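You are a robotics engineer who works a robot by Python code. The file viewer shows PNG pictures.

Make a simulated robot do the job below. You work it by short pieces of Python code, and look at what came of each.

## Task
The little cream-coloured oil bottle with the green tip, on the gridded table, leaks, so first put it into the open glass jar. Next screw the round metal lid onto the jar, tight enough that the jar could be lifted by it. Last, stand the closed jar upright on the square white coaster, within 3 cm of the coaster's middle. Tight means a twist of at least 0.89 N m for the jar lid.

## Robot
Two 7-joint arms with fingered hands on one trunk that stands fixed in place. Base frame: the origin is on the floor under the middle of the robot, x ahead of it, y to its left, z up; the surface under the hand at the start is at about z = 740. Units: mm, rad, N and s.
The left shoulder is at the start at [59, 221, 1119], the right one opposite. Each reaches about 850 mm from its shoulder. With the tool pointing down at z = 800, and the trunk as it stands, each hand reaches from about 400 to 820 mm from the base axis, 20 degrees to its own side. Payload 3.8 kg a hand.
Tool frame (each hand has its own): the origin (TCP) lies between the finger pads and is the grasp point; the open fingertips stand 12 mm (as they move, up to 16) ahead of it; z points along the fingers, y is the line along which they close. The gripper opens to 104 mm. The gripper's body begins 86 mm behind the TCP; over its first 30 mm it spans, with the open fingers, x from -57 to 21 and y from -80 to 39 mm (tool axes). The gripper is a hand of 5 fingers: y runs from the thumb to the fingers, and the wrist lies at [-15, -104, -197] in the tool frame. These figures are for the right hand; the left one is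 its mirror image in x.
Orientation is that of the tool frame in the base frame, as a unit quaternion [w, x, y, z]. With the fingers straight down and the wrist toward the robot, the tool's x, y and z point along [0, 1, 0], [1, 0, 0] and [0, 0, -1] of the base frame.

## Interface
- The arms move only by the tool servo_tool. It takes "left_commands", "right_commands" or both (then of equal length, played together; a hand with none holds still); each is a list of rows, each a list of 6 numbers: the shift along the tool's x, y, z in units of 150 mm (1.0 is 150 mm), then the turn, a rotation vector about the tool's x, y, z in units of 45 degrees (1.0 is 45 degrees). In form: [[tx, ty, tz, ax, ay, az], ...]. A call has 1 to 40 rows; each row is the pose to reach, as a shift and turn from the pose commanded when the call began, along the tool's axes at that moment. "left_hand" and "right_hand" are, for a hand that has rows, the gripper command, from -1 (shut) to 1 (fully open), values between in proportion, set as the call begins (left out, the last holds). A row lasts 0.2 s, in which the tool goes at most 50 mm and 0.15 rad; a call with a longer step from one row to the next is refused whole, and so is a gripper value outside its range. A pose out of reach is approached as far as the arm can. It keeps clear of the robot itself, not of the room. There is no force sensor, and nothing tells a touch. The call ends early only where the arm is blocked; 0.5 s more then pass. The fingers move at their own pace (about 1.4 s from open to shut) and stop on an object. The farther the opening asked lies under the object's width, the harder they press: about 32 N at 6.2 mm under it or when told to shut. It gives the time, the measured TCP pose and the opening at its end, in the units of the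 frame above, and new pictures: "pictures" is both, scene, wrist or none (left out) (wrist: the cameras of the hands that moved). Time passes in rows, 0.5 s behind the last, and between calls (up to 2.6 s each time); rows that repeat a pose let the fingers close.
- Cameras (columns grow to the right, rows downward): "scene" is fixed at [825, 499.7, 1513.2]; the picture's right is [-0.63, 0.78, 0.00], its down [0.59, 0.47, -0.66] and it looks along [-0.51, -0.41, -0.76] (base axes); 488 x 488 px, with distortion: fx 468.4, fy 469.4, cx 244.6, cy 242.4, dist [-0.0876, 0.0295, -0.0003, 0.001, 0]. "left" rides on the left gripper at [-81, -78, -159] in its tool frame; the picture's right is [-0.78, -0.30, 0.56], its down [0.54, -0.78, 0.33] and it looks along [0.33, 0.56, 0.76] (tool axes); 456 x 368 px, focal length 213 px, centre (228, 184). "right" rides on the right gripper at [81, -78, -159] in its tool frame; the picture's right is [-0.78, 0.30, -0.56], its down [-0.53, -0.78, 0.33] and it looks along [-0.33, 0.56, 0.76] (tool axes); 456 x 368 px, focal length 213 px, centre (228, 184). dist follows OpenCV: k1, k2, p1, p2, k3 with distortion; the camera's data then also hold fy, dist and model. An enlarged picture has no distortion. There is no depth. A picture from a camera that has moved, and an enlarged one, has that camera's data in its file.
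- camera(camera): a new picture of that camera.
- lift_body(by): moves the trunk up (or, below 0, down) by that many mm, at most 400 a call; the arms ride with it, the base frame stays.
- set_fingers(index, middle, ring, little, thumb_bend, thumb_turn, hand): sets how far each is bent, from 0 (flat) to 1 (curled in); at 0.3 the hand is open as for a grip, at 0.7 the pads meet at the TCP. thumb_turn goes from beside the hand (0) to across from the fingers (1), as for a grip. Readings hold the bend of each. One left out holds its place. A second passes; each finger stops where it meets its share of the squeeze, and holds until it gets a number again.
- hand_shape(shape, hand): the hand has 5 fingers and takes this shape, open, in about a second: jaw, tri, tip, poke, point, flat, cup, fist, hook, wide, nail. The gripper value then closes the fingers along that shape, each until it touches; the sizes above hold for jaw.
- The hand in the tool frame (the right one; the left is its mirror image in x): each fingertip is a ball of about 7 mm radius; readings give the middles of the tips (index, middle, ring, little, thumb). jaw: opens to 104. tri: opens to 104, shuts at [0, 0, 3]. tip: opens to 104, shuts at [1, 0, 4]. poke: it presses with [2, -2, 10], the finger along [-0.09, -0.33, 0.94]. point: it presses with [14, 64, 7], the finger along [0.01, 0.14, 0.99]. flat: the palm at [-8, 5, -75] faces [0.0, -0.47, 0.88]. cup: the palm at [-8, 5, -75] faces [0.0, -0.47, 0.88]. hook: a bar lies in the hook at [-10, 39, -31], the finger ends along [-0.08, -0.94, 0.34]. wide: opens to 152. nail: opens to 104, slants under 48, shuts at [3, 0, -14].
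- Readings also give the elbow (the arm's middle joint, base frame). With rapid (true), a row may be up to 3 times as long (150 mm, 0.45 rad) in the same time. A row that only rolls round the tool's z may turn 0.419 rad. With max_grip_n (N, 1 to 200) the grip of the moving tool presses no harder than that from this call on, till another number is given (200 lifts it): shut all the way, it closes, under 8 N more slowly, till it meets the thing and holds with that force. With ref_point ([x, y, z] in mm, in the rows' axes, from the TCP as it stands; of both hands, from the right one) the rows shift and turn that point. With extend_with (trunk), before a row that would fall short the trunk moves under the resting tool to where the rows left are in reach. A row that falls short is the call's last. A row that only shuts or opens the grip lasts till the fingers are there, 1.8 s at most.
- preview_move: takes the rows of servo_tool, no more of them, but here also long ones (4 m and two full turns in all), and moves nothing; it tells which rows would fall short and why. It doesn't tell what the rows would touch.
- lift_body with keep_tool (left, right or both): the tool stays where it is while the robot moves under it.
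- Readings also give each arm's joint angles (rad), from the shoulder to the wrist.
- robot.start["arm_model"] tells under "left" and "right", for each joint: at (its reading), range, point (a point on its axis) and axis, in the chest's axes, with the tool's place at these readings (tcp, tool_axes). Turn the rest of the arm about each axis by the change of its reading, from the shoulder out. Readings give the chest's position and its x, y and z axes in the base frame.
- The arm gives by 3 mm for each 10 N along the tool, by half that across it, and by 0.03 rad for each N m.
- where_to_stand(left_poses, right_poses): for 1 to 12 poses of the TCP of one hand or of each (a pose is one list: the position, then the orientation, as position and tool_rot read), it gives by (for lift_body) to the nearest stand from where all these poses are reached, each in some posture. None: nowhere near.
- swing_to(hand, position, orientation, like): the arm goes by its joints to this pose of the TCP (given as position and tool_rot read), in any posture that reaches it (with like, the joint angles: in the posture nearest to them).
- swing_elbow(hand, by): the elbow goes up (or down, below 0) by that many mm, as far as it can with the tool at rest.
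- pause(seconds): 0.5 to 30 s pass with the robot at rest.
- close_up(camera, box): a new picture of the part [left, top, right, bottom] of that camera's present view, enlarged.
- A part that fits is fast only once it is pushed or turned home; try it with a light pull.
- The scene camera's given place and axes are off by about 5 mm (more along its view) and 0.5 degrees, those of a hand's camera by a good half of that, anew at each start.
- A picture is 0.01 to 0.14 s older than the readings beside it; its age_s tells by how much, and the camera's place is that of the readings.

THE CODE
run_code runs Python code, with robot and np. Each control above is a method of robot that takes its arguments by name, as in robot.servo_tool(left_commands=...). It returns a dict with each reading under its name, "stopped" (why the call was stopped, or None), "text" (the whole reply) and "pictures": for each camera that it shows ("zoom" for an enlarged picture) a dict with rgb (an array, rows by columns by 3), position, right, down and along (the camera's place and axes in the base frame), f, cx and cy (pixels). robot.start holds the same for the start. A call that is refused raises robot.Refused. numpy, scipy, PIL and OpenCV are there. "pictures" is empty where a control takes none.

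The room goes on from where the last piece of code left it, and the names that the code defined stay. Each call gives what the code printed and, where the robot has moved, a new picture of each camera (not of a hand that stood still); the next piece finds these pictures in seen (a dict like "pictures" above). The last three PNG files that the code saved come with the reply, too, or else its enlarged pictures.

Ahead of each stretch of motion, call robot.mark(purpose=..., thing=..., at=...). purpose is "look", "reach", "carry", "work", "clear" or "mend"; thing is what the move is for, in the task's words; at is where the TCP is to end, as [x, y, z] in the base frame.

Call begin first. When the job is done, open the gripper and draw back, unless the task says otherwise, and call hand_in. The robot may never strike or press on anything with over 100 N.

Request:
begin()

```text
The code runs in /workdir/runs/start0.
time_s: 0.0
left_position: [359.5, 475.9, 1038.5]
left_tool_rot: [0.001, 0.707, 0.707, 0.0]
left_grip_width: 103.7
left_shape: jaw
left_bend: [0.3, 0.3, 0.3, 0.3, 0.3, 0.97]
left_fingertips: [[-6.0, 57.7, 3.7], [10.8, 59.3, 4.1], [28.1, 60.2, -0.1], [43.4, 57.6, -18.9], [-0.7, -59.1, 1.3]]
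left_joint angles: [-0.038, 0.998, 1.033, 2.131, 1.304, -1.834, 0.054]
left_elbow: [43.6, 480.6, 981.3]
right_position: [429.2, 35.1, 1039.8]
right_tool_rot: [0.0, 0.707, 0.707, 0.0]
right_grip_width: 103.5
right_shape: jaw
right_bend: [0.3, 0.3, 0.3, 0.3, 0.3, 0.97]
right_fingertips: [[6.2, 58.0, 2.8], [-11.3, 58.8, 4.4], [-28.2, 59.0, -0.6], [-42.5, 57.1, -18.6], [-0.1, -59.1, 2.1]]
right_joint angles: [1.82, 0.36, -1.279, 2.035, -2.026, 1.855, -1.611]
right_elbow: [343.2, -296.8, 1151.1]
trunk travel left (down, up): [-200.0, 256.0]
chest position: [20.1, 0.9, 1126.2]
chest axes: [[0.9851, 0.0, -0.1721], [0.0, 1.0, -0.0001], [0.1721, 0.0001, 0.9851]]
at 0 s; pictures: scene, right, left
```

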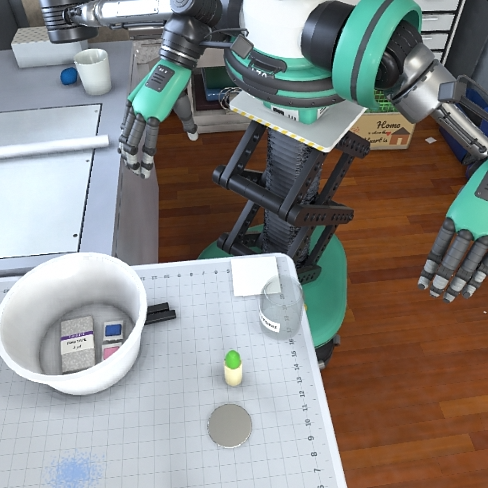

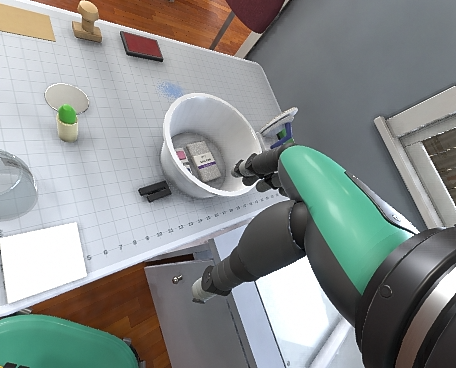

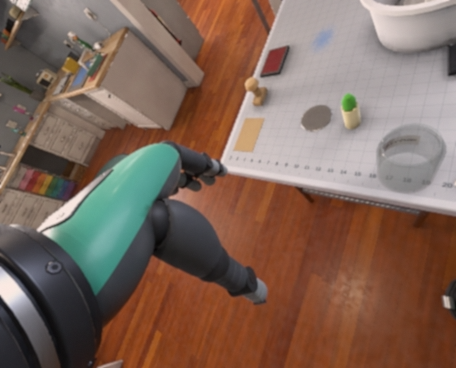

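```python
import json
from PIL import Image
print({k:(v if k not in('pictures',) else None) for k,v in robot.start.items()})
for k,p in robot.start['pictures'].items():
    print(k,{a:(b if a!='rgb' else b.shape) for a,b in p.items()})
z=robot.close_up(camera='scene',box=[195,235,325,365])
print({a:(b if a!='rgb' else b.shape) for a,b in z['pictures']['zoom'].items()})
z1=z['pictures']['zoom']
z=robot.close_up(camera='scene',box=[175,335,295,455])
z2=z['pictures']['zoom']
```

```text
{'stopped': None, 'text': 'time_s: 0.0\nleft_position: [359.5, 475.9, 1038.5]\nleft_tool_rot: [0.001, 0.707, 0.707, 0.0]\nleft_grip_width: 103.7\nleft_shape: jaw\nleft_bend: [0.3, 0.3, 0.3, 0.3, 0.3, 0.97]\nleft_fingertips: [[-6.0, 57.7, 3.7], [10.8, 59.3, 4.1], [28.1, 60.2, -0.1], [43.4, 57.6, -18.9], [-0.7, -59.1, 1.3]]\nleft_joint angles: [-0.038, 0.998, 1.033, 2.131, 1.304, -1.834, 0.054]\nleft_elbow: [43.6, 480.6, 981.3]\nright_position: [429.2, 35.1, 1039.8]\nright_tool_rot: [0.0, 0.707, 0.707, 0.0]\nright_grip_width: 103.5\nright_shape: jaw\nright_bend: [0.3, 0.3, 0.3, 0.3, 0.3, 0.97]\nright_fingertips: [[6.2, 58.0, 2.8], [-11.3, 58.8, 4.4], [-28.2, 59.0, -0.6], [-42.5, 57.1, -18.6], [-0.1, -59.1, 2.1]]\nright_joint angles: [1.82, 0.36, -1.279, 2.035, -2.026, 1.855, -1.611]\nright_elbow: [343.2, -296.8, 1151.1]\ntrunk travel left (down, up): [-200.0, 256.0]\nchest position: [20.1, 0.9, 1126.2]\nchest axes: [[0.9851, 0.0, -0.1721], [0.0, 1.0, -0.0001], [0.1721, 0.0001, 0.9851]]', 'time_s': 0.0, 'left_position': [359.5, 475.9, 1038.5], 'left_tool_rot': [0.001, 0.707, 0.707, 0.0], 'left_grip_width': 103.7, 'left_shape': 'jaw', 'left_bend': [0.3, 0.3, 0.3, 0.3, 0.3, 0.97], 'left_fingertips': [[-6.0, 57.7, 3.7], [10.8, 59.3, 4.1], [28.1, 60.2, -0.1], [43.4, 57.6, -18.9], [-0.7, -59.1, 1.3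]], 'left_joint angles': [-0.038, 0.998, 1.033, 2.131, 1.304, -1.834, 0.054], 'left_elbow': [43.6, 480.6, 981.3], 'right_position': [429.2, 35.1, 1039.8], 'right_tool_rot': [0.0, 0.707, 0.707, 0.0], 'right_grip_width': 103.5, 'right_shape': 'jaw', 'right_bend': [0.3, 0.3, 0.3, 0.3, 0.3, 0.97], 'right_fingertips': [[6.2, 58.0, 2.8], [-11.3, 58.8, 4.4], [-28.2, 59.0, -0.6], [-42.5, 57.1, -18.6], [-0.1, -59.1, 2.1]], 'right_joint angles': [1.82, 0.36, -1.279, 2.035, -2.026, 1.855, -1.611], 'right_elbow': [343.2, -296.8, 1151.1], 'trunk travel left (down, up)': [-200.0, 256.0], 'chest position': [20.1, 0.9, 1126.2], 'chest axes': [[0.9851, 0.0, -0.1721], [0.0, 1.0, -0.0001], [0.1721, 0.0001, 0.9851]], 'pictures': None, 'arm_model': {'left': {'at': [-0.03892, 0.99815, 1.03323, 2.13105, 1.30428, -1.83434, 0.05428], 'range': [[-1.15192, 2.96706], [-0.40143, 2.56563], [-2.56563, 2.56563], [0.03491, 2.51327], [-2.86234, 2.86234], [-2.00713, 2.00713], [-3.00197, 3.00197]], 'point': [[39.7, 151.9, 0.2], [39.7, 221.0, 0.3], [37.9, 294.6, -47.2], [49.5, 480.2, -137.1], [106.6, 503.0, -47.0], [211.1, 491.3, 149.7], [251.3, 491.3, 112.1]], 'axis': [[0.0, -1.0, -0.0001], [0.9992, 0.0, -0.0388], [0.021, -0.8406, 0.5413], [0.8416, -0.2774, -0.4634], [-0.4683, 0.0525, -0.882], [-0.0378, -0.9985, -0.0394], [-0.7303, 0.0007, 0.6831]], 'slides': [False, False, False, False, False, False, False], 'tcp': [347.9, 476.2, -26.6], 'tool_axes': [[0.0008, 1.0, -0.0002], [0.9851, -0.0008, 0.1721], [0.1721, -0.0003, -0.9851]]}, 'right': {'at': [1.82108, 0.35919, -1.27845, 2.03488, -2.02633, 1.85546, -1.61146], 'range': [[-1.15192, 2.96706], [-0.40143, 2.56563], [-2.56563, 2.56563], [0.03491, 2.51327], [-2.86234, 2.86234], [-2.00713, 2.00713], [-3.00197, 3.00197]], 'point': [[39.7, -152.2, 0.2], [39.7,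 -221.2, 0.2], [119.2, -252.0, 20.5], [312.1, -297.4, 78.7], [320.8, -194.2, 112.8], [281.0, 19.7, 162.0], [321.2, 19.7, 124.4]], 'axis': [[0.0, -1.0, -0.0001], [0.2479, 0.0001, -0.9688], [0.907, -0.3515, 0.2321], [-0.3355, -0.2699, 0.9025], [-0.1782, 0.959, 0.2205], [-0.683, 0.0408, -0.7293], [0.7299, 0.0, -0.6836]], 'slides': [False, False, False, False, False, False, False], 'tcp': [417.7, 34.7, -14.4], 'tool_axes': [[0.0001, 1.0, 0.0001], [0.9852, -0.0001, 0.1715], [0.1715, 0.0001, -0.9852]]}}}
scene {'position': array([ 825. ,  499.7, 1513.2]), 'right': array([-0.6278,  0.7784,  0.    ]), 'down': array([ 0.5878,  0.4741, -0.6555]), 'along': array([-0.5102, -0.4115, -0.7552]), 'f': 468.4, 'cx': 244.6, 'cy': 242.4, 'fy': 469.4, 'dist': array([-0.0876,  0.0295, -0.0003,  0.001 ,  0.    ]), 'model': 'radial', 'age_s': 0.113, 'rgb': (488, 488, 3)}
right {'position': array([ 350.7,  114.3, 1200.1]), 'right': array([ 0.2964, -0.7763,  0.5563]), 'down': array([-0.7765, -0.535 , -0.3328]), 'along': array([ 0.5561, -0.3334, -0.7614]), 'f': 212.6, 'cx': 228.0, 'cy': 184.0, 'age_s': 0.045, 'rgb': (368, 456, 3)}
left {'position': array([ 280.5,  395.5, 1198.9]), 'right': array([-0.2975, -0.7759, -0.5564]), 'down': array([-0.7761,  0.5359, -0.3324]), 'along': array([ 0.5561,  0.3329, -0.7615]), 'f': 212.6, 'cx': 228.0, 'cy': 184.0, 'age_s': 0.051, 'rgb': (368, 456, 3)}
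{'position': array([ 825. ,  499.7, 1513.2]), 'right': array([-0.6278,  0.7784,  0.    ]), 'down': array([ 0.5878,  0.4741, -0.6555]), 'along': array([-0.5102, -0.4115, -0.7552]), 'f': 1744.4, 'cx': 186.2, 'cy': 28.1, 'age_s': 0.113, 'rgb': (488, 488, 3)}
at 0 s; pictures: 002_zoom.png, 003_zoom.png
```

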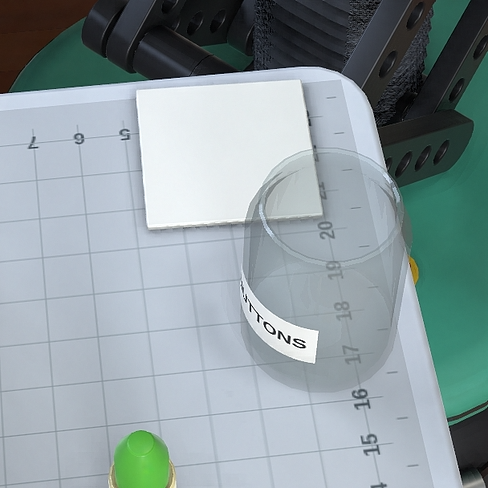

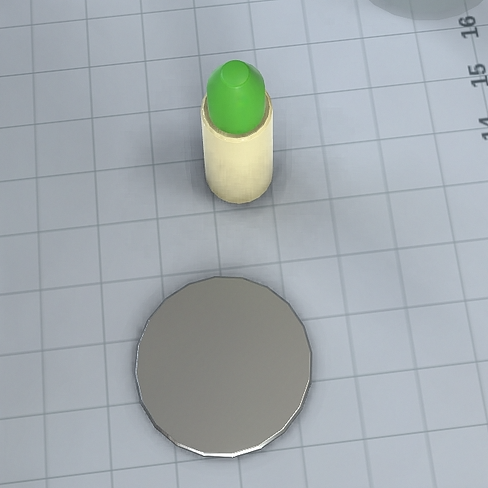

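```python
def Z(cam,box):
    return robot.close_up(camera=cam,box=box)['pictures']['zoom']
zl1=Z('left',[365,110,455,200])
zl2=Z('left',[290,75,375,160])
zr1=Z('right',[25,65,110,150])
for z in (zl1,zl2,zr1): print({a:(b if a!='rgb' else b.shape) for a,b in z.items()})
```

```text
{'position': array([ 280.5,  395.5, 1198.9]), 'right': array([-0.2975, -0.7759, -0.5564]), 'down': array([-0.7761,  0.5359, -0.3324]), 'along': array([ 0.5561,  0.3329, -0.7615]), 'f': 869.5, 'cx': -476.3, 'cy': 302.6, 'age_s': 0.051, 'rgb': (368, 456, 3)}
{'position': array([ 280.5,  395.5, 1198.9]), 'right': array([-0.2975, -0.7759, -0.5564]), 'down': array([-0.7761,  0.5359, -0.3324]), 'along': array([ 0.5561,  0.3329, -0.7615]), 'f': 920.6, 'cx': -224.4, 'cy': 471.9, 'age_s': 0.051, 'rgb': (368, 456, 3)}
{'position': array([ 350.7,  114.3, 1200.1]), 'right': array([ 0.2964, -0.7763,  0.5563]), 'down': array([-0.7765, -0.535 , -0.3328]), 'along': array([ 0.5561, -0.3334, -0.7614]), 'f': 920.6, 'cx': 922.9, 'cy': 515.2, 'age_s': 0.045, 'rgb': (368, 456, 3)}
at 0 s; pictures: 004_zoom.png, 005_zoom.png, 006_zoom.png
```

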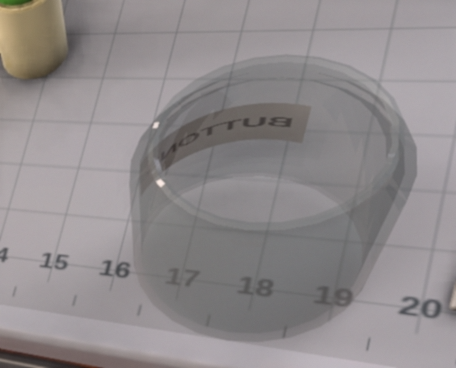

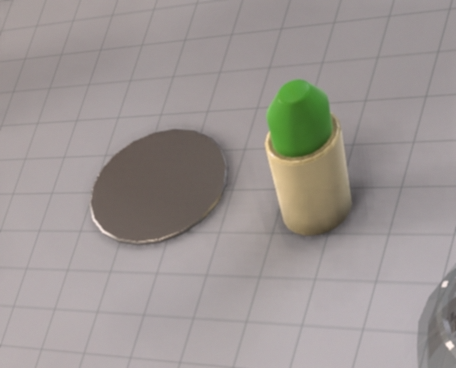

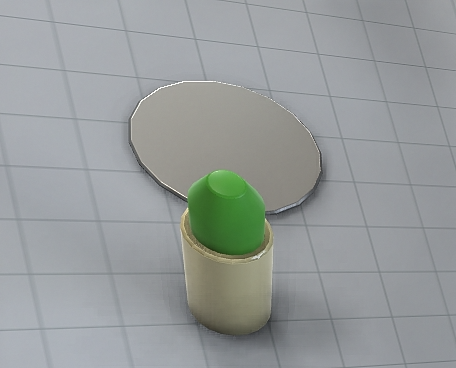

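```python
import cv2
from scipy.spatial.transform import Rotation as Rot
def ray(p,u,v):
    if 'dist' in p and p.get('dist') is not None and np.any(p['dist']):
        K=np.array([[p['f'],0,p['cx']],[0,p.get('fy',p['f']),p['cy']],[0,0,1]])
        x,y=cv2.undistortPoints(np.array([[[u,v]]],float),K,np.array(p['dist']))[0,0]
    else:
        x=(u-p['cx'])/p['f']; y=(v-p['cy'])/p.get('fy',p['f'])
    d=x*np.array(p['right'])+y*np.array(p['down'])+np.array(p['along'])
    return np.array(p['position'],float),d/np.linalg.norm(d)
def onz(p,u,v,z):
    o,d=ray(p,u,v); return o+d*(z-o[2])/d[2]
def proj(p,X):
    X=np.atleast_2d(X)-np.array(p['position'])
    c=np.stack([X@p['right'],X@p['down'],X@p['along']],1)
    if 'dist' in p and p.get('dist') is not None and np.any(p['dist']):
        K=np.array([[p['f'],0,p['cx']],[0,p.get('fy',p['f']),p['cy']],[0,0,1]])
        return cv2.projectPoints(c,np.zeros(3),np.zeros(3),K,np.array(p['dist']))[0][:,0]
    return np.stack([p['cx']+p['f']*c[:,0]/c[:,2],p['cy']+p.get('fy',p['f'])*c[:,1]/c[:,2]],1)
def tri(*obs):
    A=np.zeros((3,3));b=np.zeros(3);rs=[]
    for p,u,v in obs:
        o,d=ray(p,u,v);M=np.eye(3)-np.outer(d,d);A+=M;b+=M@o;rs.append((o,M))
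    X=np.linalg.solve(A,b)
    return X,[round(float(np.linalg.norm(M@(X-o))),1) for o,M in rs]
np.set_printoptions(precision=1,suppress=True)
print('tip',tri((z2,235,72),(zl2,293,91),(zr1,226,183)))
print('tip lr',tri((zl2,293,91),(zr1,226,183)))
print('lid',tri((z2,224,365),(zl2,159,185),(zr1,225,146)))
print('lid lr',tri((zl2,159,185),(zr1,225,146)))
for pt in [(137,89),(302,80),(323,214),(148,228)]: print(onz(z1,*pt,743))
zs3=Z('scene',[200,395,260,455])
zr2=Z('right',[38,75,98,135])
zl3=Z('left',[290,92,345,147])
```

```text
tip (array([560.1, 266. , 834.4]), [4.3, 3.6, 2.2])
tip lr (array([560.5, 268.4, 832.4]), [1.8, 1.8])
lid (array([628.1, 314.5, 744.9]), [3.7, 2.9, 3.2])
lid lr (array([625.4, 315.9, 747.4]), [2.2, 2.2])
[357.8  87.  743. ]
[293.7 156.  743. ]
[361.2 219.7 743. ]
[427.  152.6 743. ]
at 0 s; pictures: 007_zoom.png, 008_zoom.png, 009_zoom.png
```

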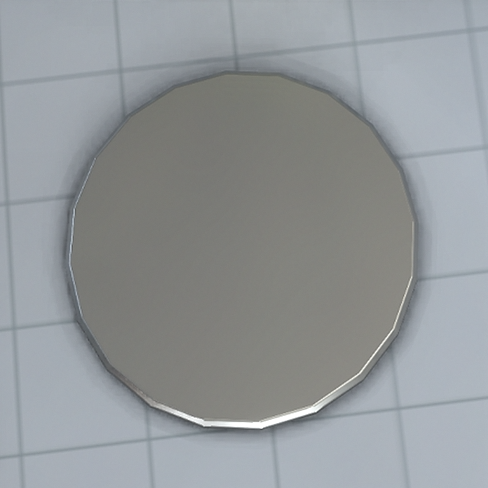

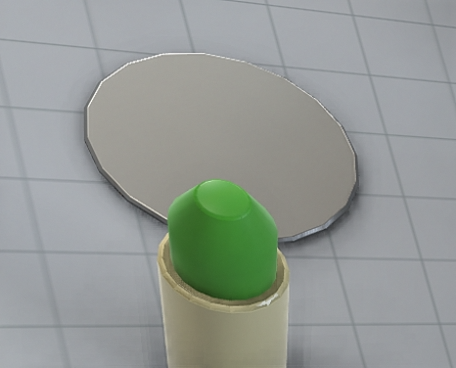

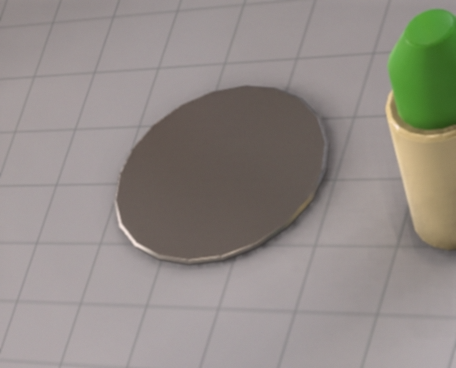

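```python
S0=robot.start['pictures']
def rect(p,z,x0=280,x1=720,y0=60,y1=400,s=2):
    xs=np.arange(x1,x0,-1/s); ys=np.arange(y1,y0,-1/s)
    Xg,Yg=np.meshgrid(xs,ys,indexing='ij')
    P=np.stack([Xg.ravel(),Yg.ravel(),np.full(Xg.size,z)],1)
    uv=proj(p,P).astype(np.float32).reshape(Xg.shape+(2,))
    return cv2.remap(p['rgb'],uv[...,0],uv[...,1],cv2.INTER_CUBIC)
zsA=Z('scene',[180,240,330,390]); zsB=Z('scene',[180,338,330,488])
zlA=Z('left',[290,60,456,200]); zrA=Z('right',[0,60,170,230]); zrB=Z('right',[0,170,150,320])
a=rect(zsA,740);b=rect(zsB,740);im1=np.where(a.sum(2,keepdims=True)>0,a,b)
im2=rect(zlA,740)
a=rect(zrA,740);b=rect(zrB,740);im3=np.where(a.sum(2,keepdims=True)>0,a,b)
for n,i in zip('abc',(im1,im2,im3)): Image.fromarray(i).save(f'r_{n}.png')
```

```text
at 0 s; pictures: r_a.png, r_b.png, r_c.png
```

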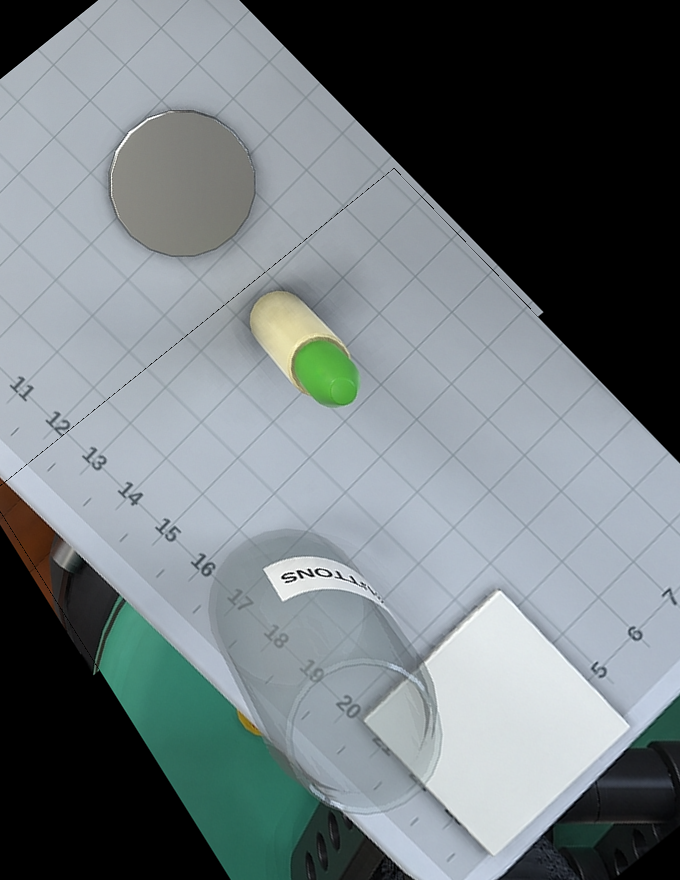

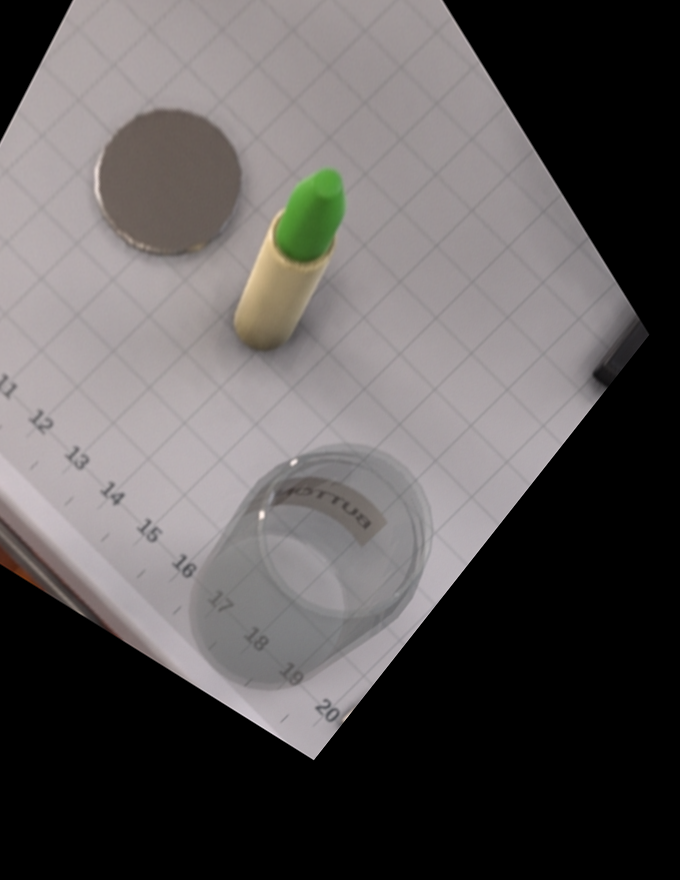

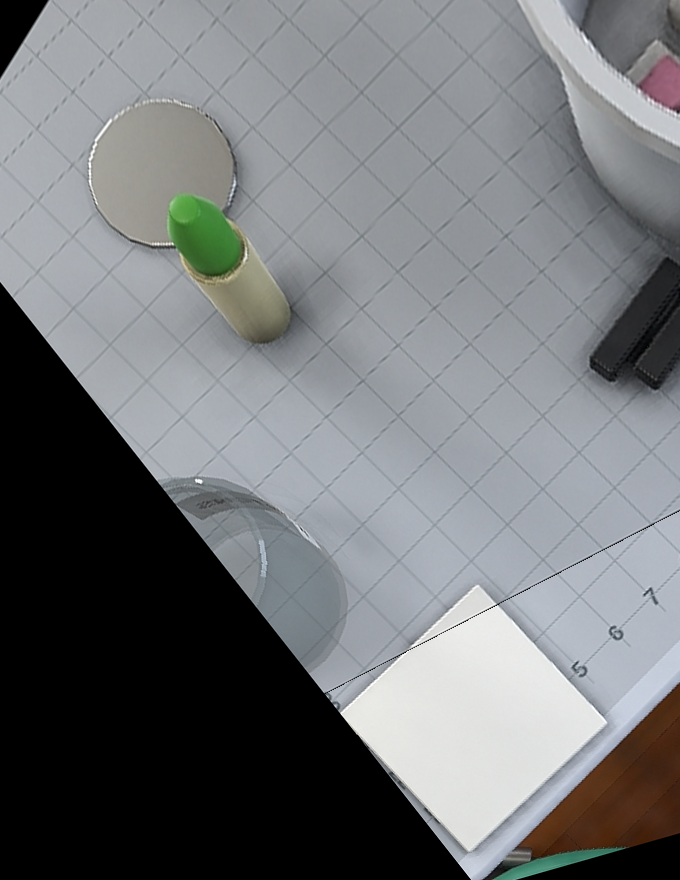

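```python
from scipy import ndimage as ndi
from scipy.optimize import least_squares
def gray(p): return cv2.cvtColor(p['rgb'],cv2.COLOR_RGB2GRAY).astype(np.float32)
def patch(p,g,c,th,z,half=12,s=4):
    t=np.arange(-half*s,half*s+1)/s
    A,B=np.meshgrid(t,t,indexing='ij')
    e1=np.array([np.cos(th),np.sin(th)]);e2=np.array([-np.sin(th),np.cos(th)])
    XY=c+A[...,None]*e1+B[...,None]*e2
    P=np.concatenate([XY.reshape(-1,2),np.full((A.size,1),z)],1)
    uv=proj(p,P).astype(np.float32).reshape(A.shape+(2,))
    if uv.min()<1 or uv[...,0].max()>g.shape[1]-2 or uv[...,1].max()>g.shape[0]-2: return None
    return cv2.remap(g,uv[...,0],uv[...,1],cv2.INTER_CUBIC),t,e1,e2
def findx(p,g,c,th,z,half=11,lim=7):
    r=patch(p,g,c,th,z,half)
    if r is None: return None
    im,t,e1,e2=r
    if im.std()>14: return None
    out=[]
    for ax in (1,0):
        pr=np.median(im,axis=ax)
        d=ndi.gaussian_filter1d(pr,3.5,order=2,mode='nearest')
        m=np.abs(t)<=lim
        i=np.argmax(np.where(m,d,-9))
        if d[i]<0.08: return None
        dd=(d[i-1]-d[i+1])/(2*(d[i-1]-2*d[i]+d[i+1]))
        if abs(dd)>1: return None
        out.append(t[i]+dd*(t[1]-t[0]))
    return c+out[0]*e1+out[1]*e2
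# seed: intersection in left view r_b approx pixel (400,354); scene approx (418,353)
th=np.radians(45)
def px2xy(u,v): return np.array([720-v/2,400-u/2])
def lat(o,th,sp,i,j): return o+sp*i*np.array([np.cos(th),np.sin(th)])+sp*j*np.array([-np.sin(th),np.cos(th)])
def collect(p,o,th,sp=25.4,z=740,rng=12):
    g=gray(p);res=[]
    for i in range(-rng,rng+1):
        for j in range(-rng,rng+1):
            c=lat(o,th,sp,i,j)
            X=np.r_[c,z]-p['position']
            if X@p['along']<30: continue
            f=findx(p,g,c,th,z)
            if f is not None: res.append((i,j,*f,*proj(p,np.r_[f,z])[0]))
    return np.array(res)
def fitlat(r):
    def f(q): return np.concatenate([lat(q[:2],q[2],q[3],a[0],a[1])-a[2:4] for a in r])
    s=least_squares(f,[*r[0,2:4],0.785,25.4],loss='soft_l1',f_scale=0.5)
    return s.x,np.median(np.abs(s.fun))
D={}
for n,p,o in (('sA',zsA,px2xy(418,353)),('sB',zsB,px2xy(418,353)),('lA',zlA,px2xy(400,354)),('rA',zrA,px2xy(400,350)),('rB',zrB,px2xy(400,350))):
    r=collect(p,o,th); q,e=fitlat(r)
    r=collect(p,q[:2],q[2],q[3]); q,e=fitlat(r)
    D[n]=(p,r); print(n,len(r),np.round(q[:2],2).tolist(),np.degrees(q[2]),q[3],e)
```

```text
sA 55 [546.08, 192.22] -26774.371811008543 -25.417159518254653 0.18639159476822442
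sB 52 [546.05, 192.23] 45.63947352042112 25.388374952795722 0.12099190935975912
lA 104 [543.63, 200.41] 44.734547370189084 25.320972058172494 0.18381452605865434
rA 160 [548.13, 201.22] 45.18142098357326 25.523734507402025 0.18374998401523612
rB 42 [547.93, 201.04] 4365.187207370379 25.476899073541947 0.15234355962933677
at 0 s; pictures: none, as the robot has not moved
```

```python
def corr(p,d):
    # d: [tx,ty,tz (camera axes), rx,ry,rz (camera axes)]
    M=np.stack([p['right'],p['down'],p['along']],1)
    U,_,Vt=np.linalg.svd(M);M=U@Vt
    M2=M@Rot.from_rotvec(d[3:]).as_matrix()
    q=dict(p);q['position']=np.array(p['position'])+M@d[:3]
    q['right'],q['down'],q['along']=M2.T
    return q
camof={'s':0,'l':1,'r':2}
def resid(x):
    o=x[:2];th,sp,z=x[2:5];C=x[5:].reshape(3,6);out=[]
    for n,(p,r) in D.items():
        q=corr(p,C[camof[n[0]]])
        XY=np.array([lat(o,th,sp,a[0],a[1]) for a in r])
        uv=proj(q,np.c_[XY,np.full(len(r),z)])
        e=((uv-r[:,4:6])/0.6).ravel()
        out.append(e/ (1+(e/2)**2)**0.25)
    out.append(C[0,:3]/np.array([4,4,7]));out.append(C[0,3:]/np.radians(0.45))
    for k in (1,2):
        out.append(C[k,:3]/np.array([2.2,2.2,3.5]));out.append(C[k,3:]/np.radians(0.27))
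    out.append([(z-740)/4,(sp-25.4)/0.3])
    return np.concatenate(out)
s=least_squares(resid,np.r_[546,200,np.radians(45),25.4,740,np.zeros(18)],x_scale='jac')
BA=s.x;CC=BA[5:].reshape(3,6).copy()
np.set_printoptions(precision=2,suppress=True)
print(BA[:2],np.degrees(BA[2]),BA[3:5]);print(CC[:,:3],np.degrees(CC[:,3:]));print(np.median(np.abs(s.fun)))
cov=np.linalg.inv(s.jac.T@s.jac);print(np.sqrt(np.diag(cov))[:5])
cs=lambda p:corr(p,CC[0]);cl=lambda p:corr(p,CC[1]);cr=lambda p:corr(p,CC[2])
print('tip',tri((cs(z2),235,72),(cl(zl2),293,91),(cr(zr1),226,183)))
print('lid',tri((cs(z2),224,365),(cl(zl2),159,185),(cr(zr1),225,146)))
for pt in [(137,89),(302,80),(323,214),(148,228)]: print(onz(cs(z1),*pt,743))
```

```text
[546.43 199.17] 45.01580409234745 [ 25.38 741.23]
[[ 1.86  1.44 -3.98]
 [ 0.81 -0.06  0.21]
 [ 0.21  0.02  0.  ]] [[-0.12  0.34  0.52]
 [ 0.09 -0.05 -0.42]
 [-0.24  0.06  0.03]]
0.28084483112360614
[1.96 1.64 0.   0.13 2.68]
tip (array([560.86, 267.35, 833.08]), [0.3, 0.3, 0.5])
lid (array([629.85, 315.61, 742.47]), [0.9, 1.7, 1.1])
[356.54  95.51 743.  ]
[293.23 165.3  743.  ]
[361.39 228.28 743.  ]
[426.39 160.3  743.  ]
at 0 s; pictures: none, as the robot has not moved
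```

```python
zj_s=Z('scene',[242,265,322,345]); zj_l=Z('left',[370,118,452,200]); zj_r=Z('right',[0,143,80,223])
def show(p,name,curves=(),k=2,gain=None,pts=()):
    im=p['rgb'].copy()
    if gain: im=np.clip((im.astype(float)-gain[0])*gain[1],0,255).astype(np.uint8)
    im=cv2.resize(im,None,fx=k,fy=k,interpolation=cv2.INTER_CUBIC)
    for c in curves:
        uv=(proj(p,c)+0.5)*k-0.5
        for a in uv: cv2.circle(im,(int(round(a[0])),int(round(a[1]))),1,(255,0,0),-1)
    for c in pts:
        a=((proj(p,c)+0.5)*k-0.5)[0];cv2.drawMarker(im,(int(round(a[0])),int(round(a[1]))),(0,0,255),cv2.MARKER_CROSS,12,1)
    Image.fromarray(im).save(name)
def circ(x,y,z,r,n=48):
    t=np.linspace(0,2*np.pi,n,endpoint=False);return np.c_[x+r*np.cos(t),y+r*np.sin(t),np.full(n,z)]
show(zj_s,'j1.png',gain=(70,1.8));show(zj_l,'j2.png',gain=(70,2.2));show(zj_r,'j3.png',gain=(70,1.8))
```

```text
at 0 s; pictures: j1.png, j2.png, j3.png
```

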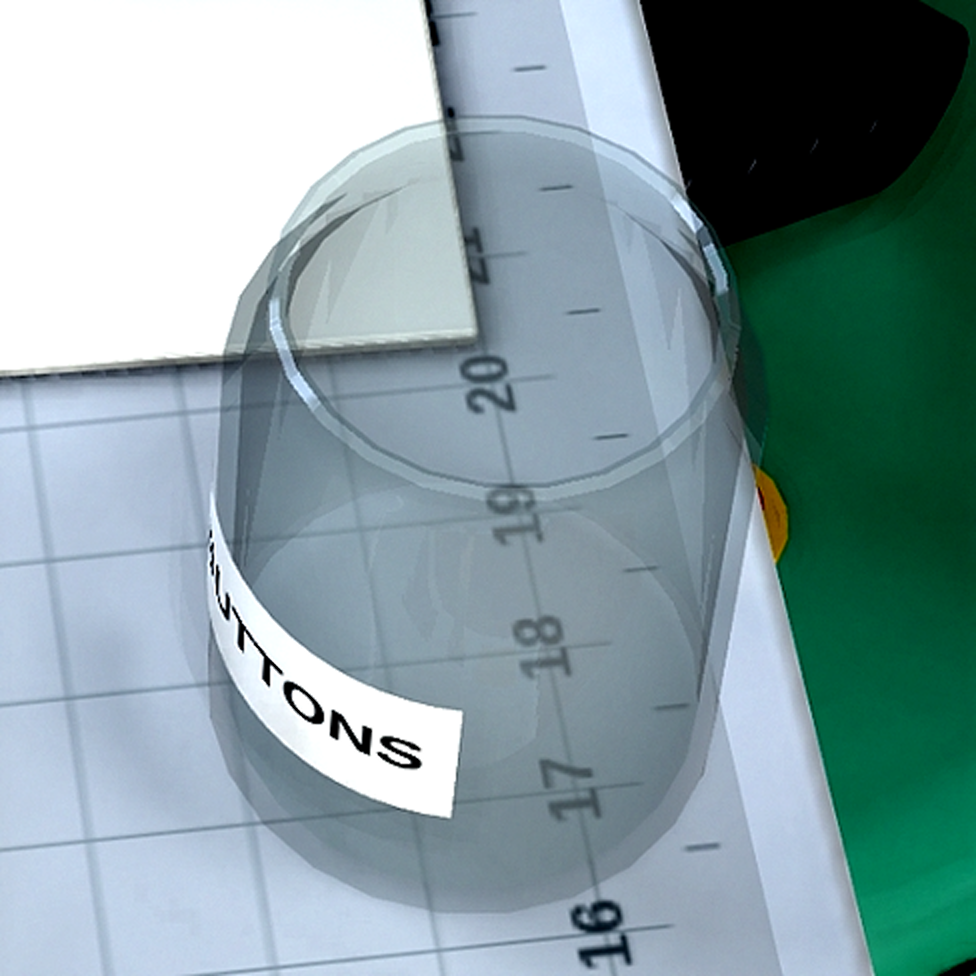

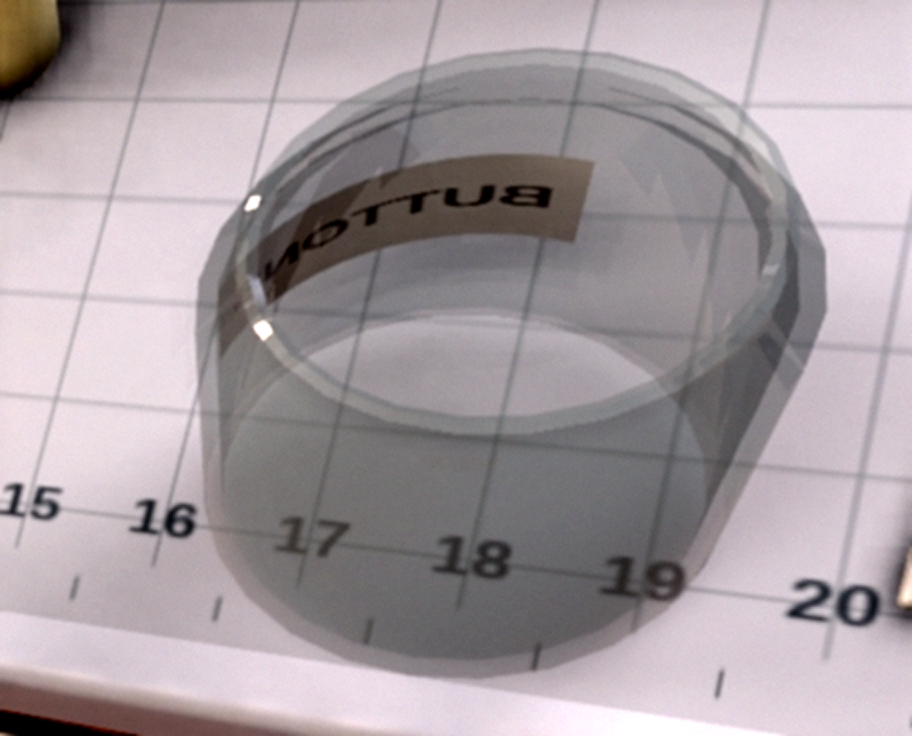

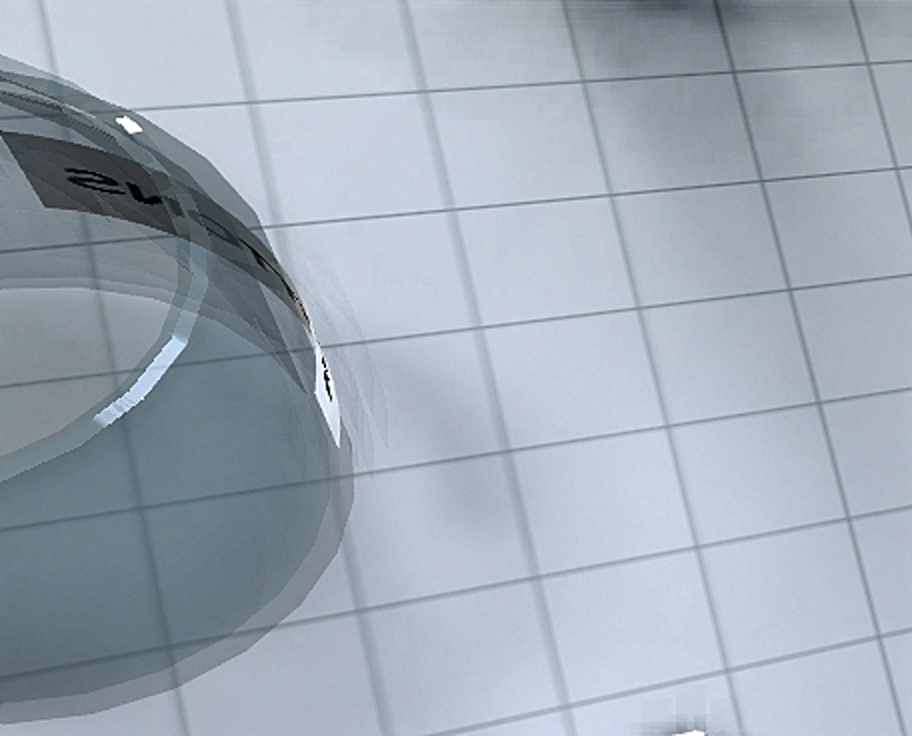

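```python
def fitc(obs,x0,fixz=None):
    def f(q):
        z=q[2] if fixz is None else fixz
        out=[]
        for p,pts,k in obs:
            for u,v in pts:
                X=onz(p,(u+.5)/k-.5,(v+.5)/k-.5,z);out.append(np.hypot(X[0]-q[0],X[1]-q[1])-q[3])
        return np.array(out)
    s=least_squares(f,x0);return s.x,np.round(s.fun,1)
rim=[(cs(zj_s),[(500,114),(400,131),(310,188),(268,300),(300,400),(400,474),(530,501),(640,472),(720,395),(738,320),(690,195),(600,132)],2),
     (cl(zj_l),[(550,48),(420,72),(300,152),(234,265),(285,368),(400,424),(490,435),(640,405),(760,318),(790,230),(745,110),(660,64)],2),
     (cr(zj_r),[(208,270),(187,342),(105,424),(0,481),(145,140)],2)]
print('rim',fitc(rim,[420,265,850,35]))
base=[(cs(zj_s),[(226,745),(300,858),(410,908),(520,910),(620,870),(700,775)],2),
      (cl(zj_l),[(225,570),(300,640),(400,674),(500,676),(620,640),(700,575)],2),
      (cr(zj_r),[(352,510),(320,580),(245,652),(150,700),(40,721)],2)]
print('base',fitc(base,[420,265,741,40]),fitc(base,[420,265,741,40],741))
show(zs3,'l1.png');show(zr2,'l2.png');show(zl3,'l3.png')
```

```text
rim (array([416.64, 264.54, 845.38,  33.68]), array([ 0. , -0.3,  0. , -0.1,  0.3, -0.4,  0.1,  0.2,  0.3, -0. ,  0.4,
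        0.6,  0.5, -0.4, -1.9,  0.4,  0.4,  0. ,  0. , -0.4, -0.6, -1.1,
        0.4,  0.6,  0.6,  0.5, -0.2, -0. ,  0.1]))
base (array([416.76, 264.44, 740.04,  39.67]), array([-1.2,  0.2,  0.2,  0. , -0.2, -0. ,  0.4,  0.2, -0.1, -0.4, -0.3,
        0.3,  0.4,  0.2,  0.2,  0.3, -0.2])) (array([416.85, 264.49, 740.99,  39.94]), array([-1.3,  0.3,  0.4,  0.2, -0.1, -0.2,  0.2,  0.2, -0. , -0.3, -0.3,
        0.2,  0.2,  0.1,  0.2,  0.4, -0.2]))
at 0 s; pictures: l1.png, l2.png, l3.png
```

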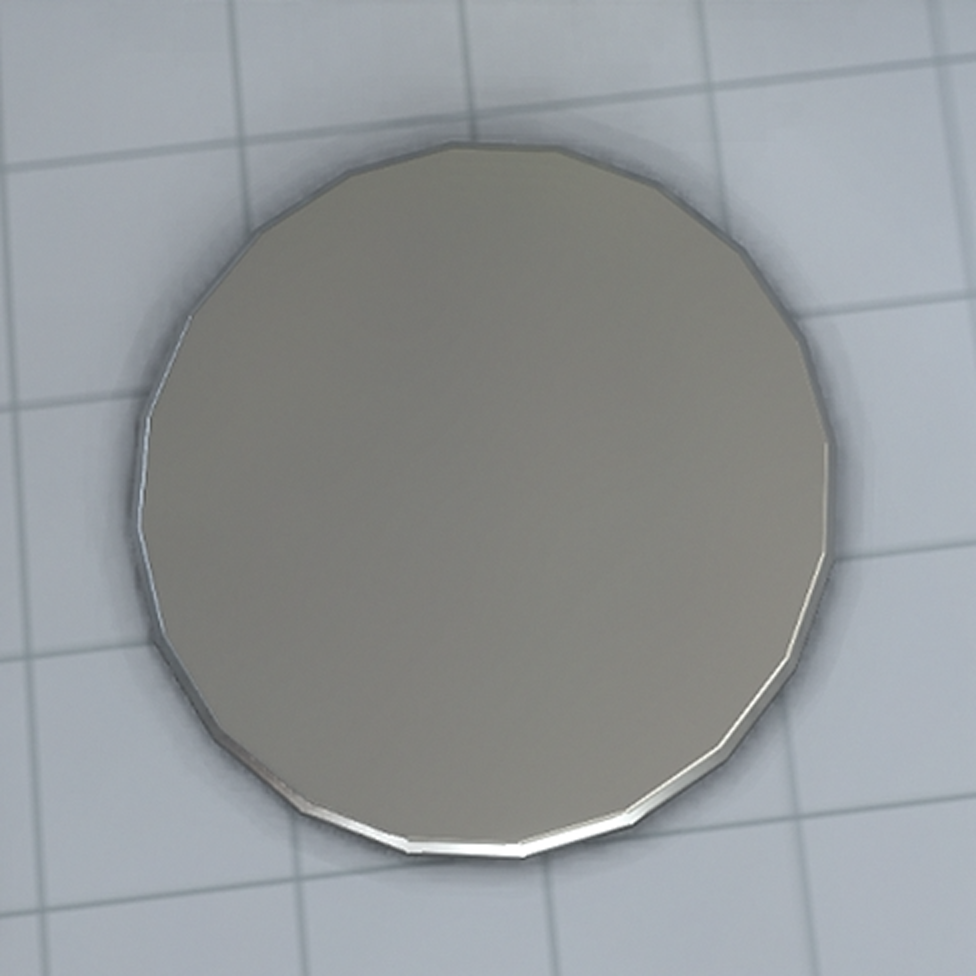

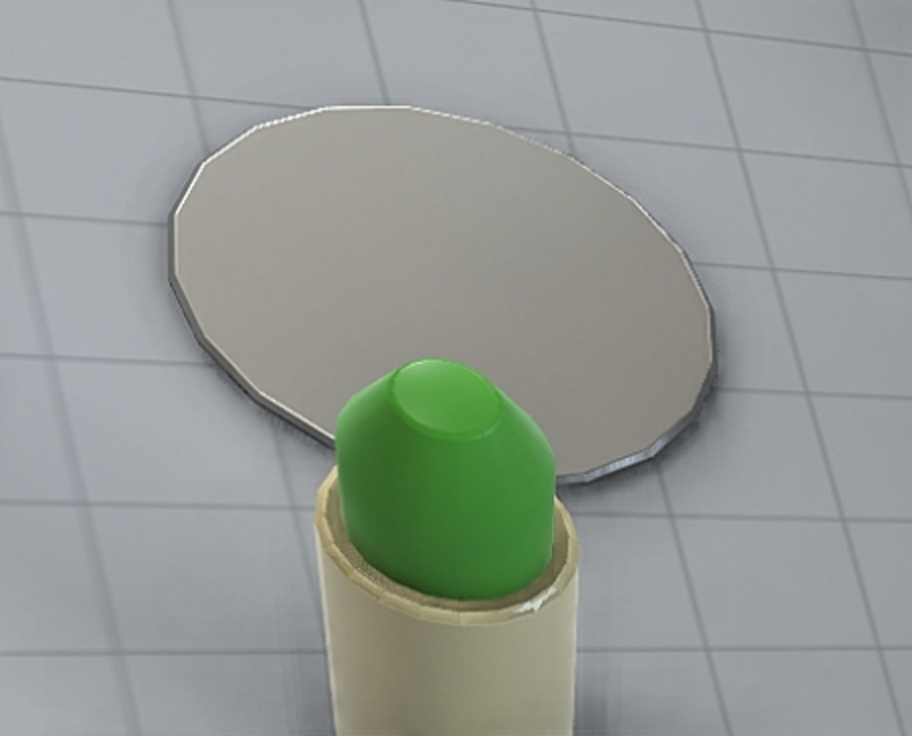

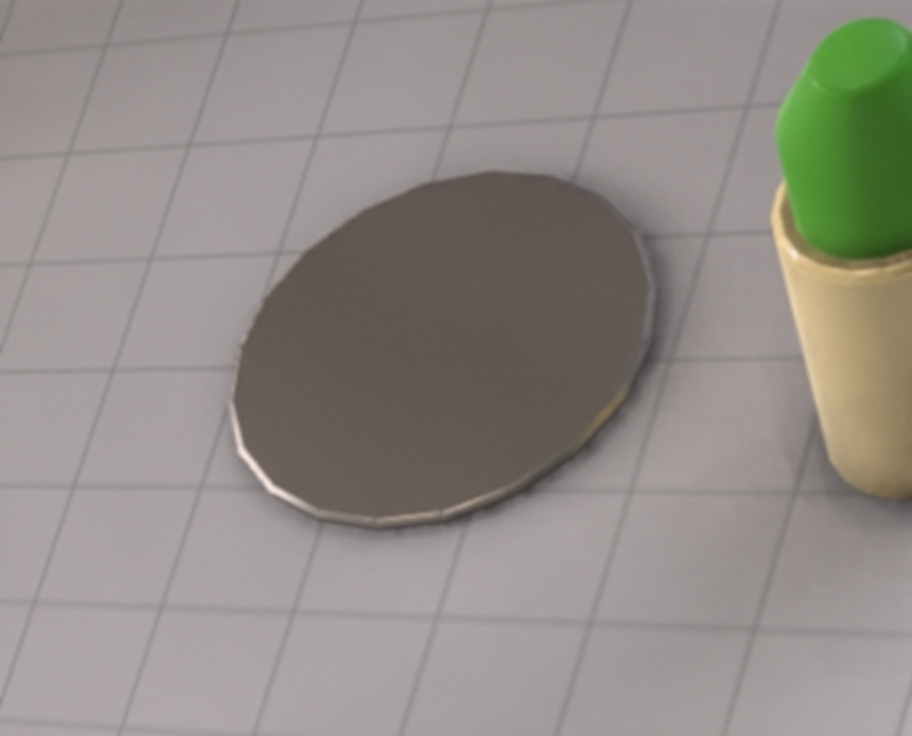

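```python
lid=[(cs(zs3),[(456,150),(560,153),(657,188),(740,254),(799,343),(827,443),(823,553),(786,657),(719,744),(628,808),(520,839),(409,836),(305,799),(223,734),(166,636),(143,526),(152,418),(194,318),(262,235),(352,177)],2),
     (cr(zr2),[(180,212),(207,163),(258,127),(330,108),(410,108),(495,127),(570,158),(636,202),(684,254),(708,309),(711,362),(693,407),(652,446),(587,471),(270,395),(209,338),(180,276)],2),
     (cl(zl3),[(495,172),(556,178),(603,199),(636,236),(650,285),(645,340),(622,394),(580,443),(514,483),(440,510),(374,516),(318,508),(274,486),(247,448),(235,402),(243,347),(267,298),(308,250),(366,209),(430,183)],2)]
print('lid',fitc(lid,[630,315,745,35]))
zb_s=Z('scene',[210,345,256,391]); zb_l=Z('left',[326,89,372,135]); zb_r=Z('right',[44,99,90,145])
show(zb_s,'l1.png');show(zb_l,'l2.png');show(zb_r,'l3.png')
```

```text
lid (array([630.42, 315.23, 743.33,  35.8 ]), array([-0.3,  0. ,  0.2,  0.3,  0.4,  0.5,  0.4,  0.3,  0.2,  0.1, -0.2,
       -0.1,  0. ,  0.2, -0.2, -0.5, -0.5, -0.5, -0.4, -0.3, -0.4, -0.1,
        0.1,  0.2,  0.3,  0.1,  0.3,  0.6,  0.7,  0.4,  0.3,  0.2,  0.1,
       -0.2, -0.9, -0.4, -0.5, -0.1,  0. ,  0.2,  0. , -0.1,  0.2,  0.8,
        1. , -0.1, -0.3, -0.4, -0. ,  0.3, -0.3, -0.4, -0.4, -0.3, -0.1,
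       -0.2, -0.3]))
at 0 s; pictures: l1.png, l2.png, l3.png
```

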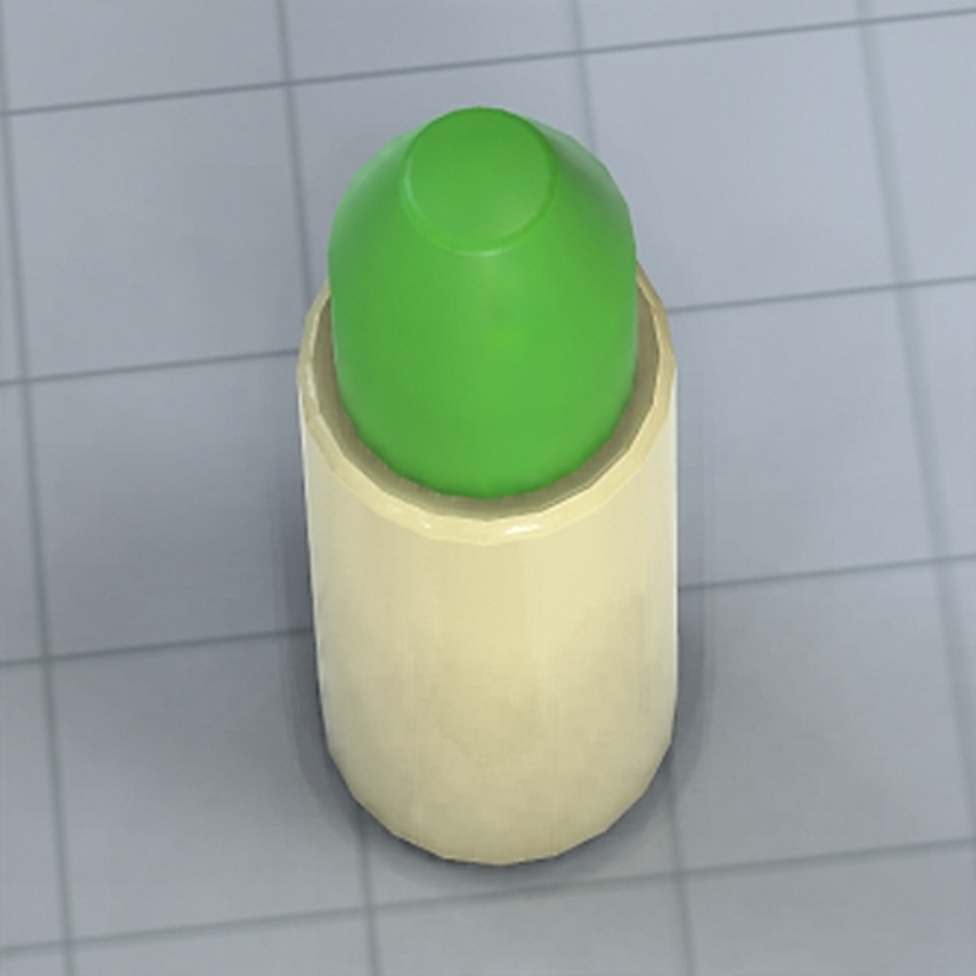

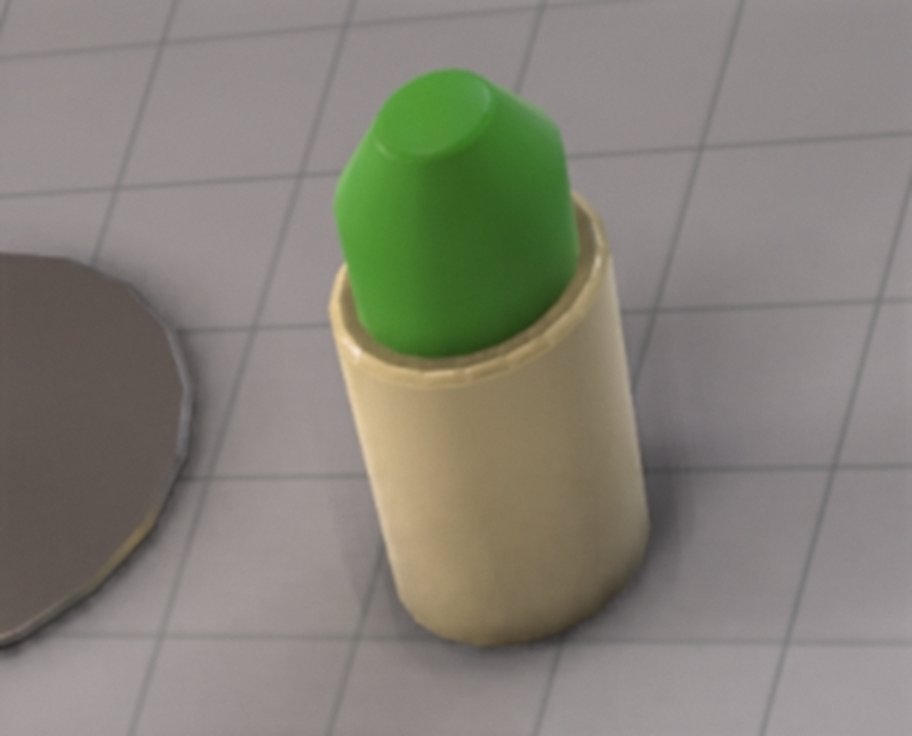

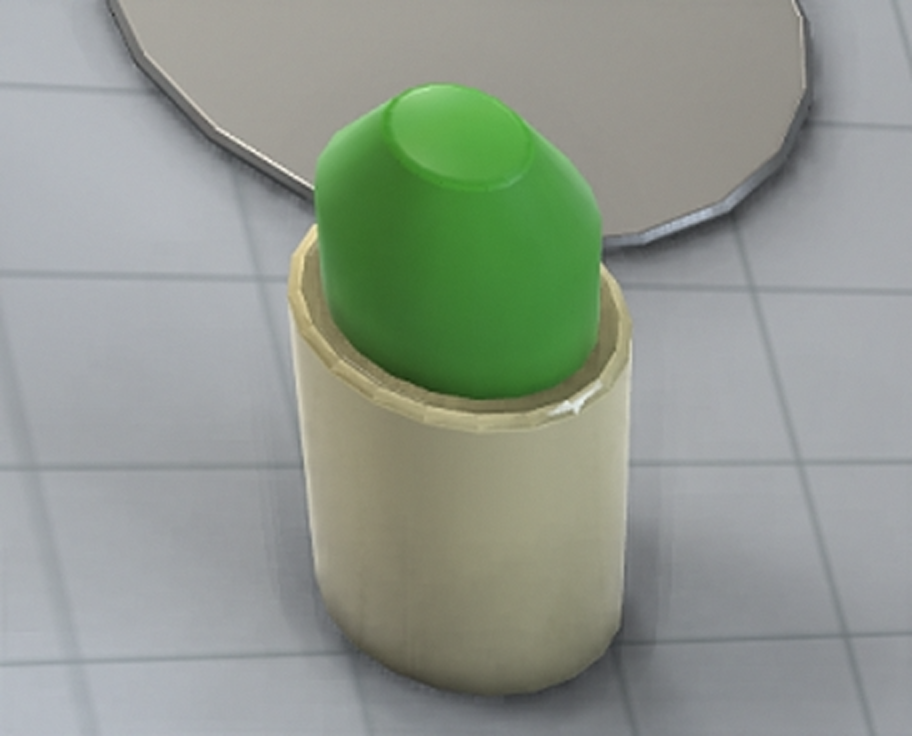

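```python
a,b,c=cs(zb_s),cl(zb_l),cr(zb_r)
print('top',fitc([(a,[(480,107),(404,180),(480,254),(555,180)],2),(b,[(452,69),(373,133),(420,157),(494,96)],2),(c,[(445,84),(385,120),(470,190),(534,150)],2)],[560,267,833,6]))
print('collar',fitc([(a,[(297,375),(330,470),(410,532),(490,545),(600,510),(677,375)],2),(b,[(331,305),(350,366),(430,388),(540,350),(611,255)],2),(c,[(288,290),(330,376),(420,422),(520,432),(610,392),(633,325)],2)],[560,267,800,15]))
print('base',fitc([(a,[(330,752),(395,835),(500,866),(603,832),(671,745)],2),(b,[(402,605),(480,645),(560,632),(645,555)],2),(c,[(325,610),(420,680),(510,695),(590,670),(620,635)],2)],[560,267,741,15]))
print('greenbase',fitc([(a,[(345,410),(400,475),(485,498),(580,467),(630,400)],2),(b,[(365,325),(430,357),(510,336),(575,270)],2),(c,[(335,325),(400,378),(490,399),(570,378)],2)],[560,267,800,15]))
zc=Z('scene',[226,250,286,310]); zc2=Z('right',[0,215,95,310]);show(zc,'l1.png');show(zc2,'l2.png')
```

```text
top (array([561.12, 267.32, 832.3 ,   6.05]), array([ 0.2, -0.7,  0.1,  0.2, -0.1,  0.2, -0.2,  0. ,  0.1, -0.5,  0.1,
        0.5]))
collar (array([561.11, 267.36, 801.03,  15.01]), array([-0.3, -0.3, -0.1, -0. ,  0.3,  0.4, -0.3,  0.4,  0.1, -0.4,  0.2,
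       -0.5, -0. , -0.2,  0.1,  0.3,  0.4]))
base (array([561.26, 267.24, 742.25,  15.22]), array([-0.5, -0.2,  0.1,  0.2,  0.3, -0. ,  0. ,  0.1,  0.1, -0.3, -0.6,
       -0. ,  0.4,  0.4]))
greenbase (array([561.08, 267.35, 802.82,  11.92]), array([-0.3, -0.1,  0. ,  0.3,  0.4, -0.2,  0.1, -0.1,  0.1, -0.3, -0.3,
        0. ,  0.4]))
at 0 s; pictures: l1.png, l2.png
```

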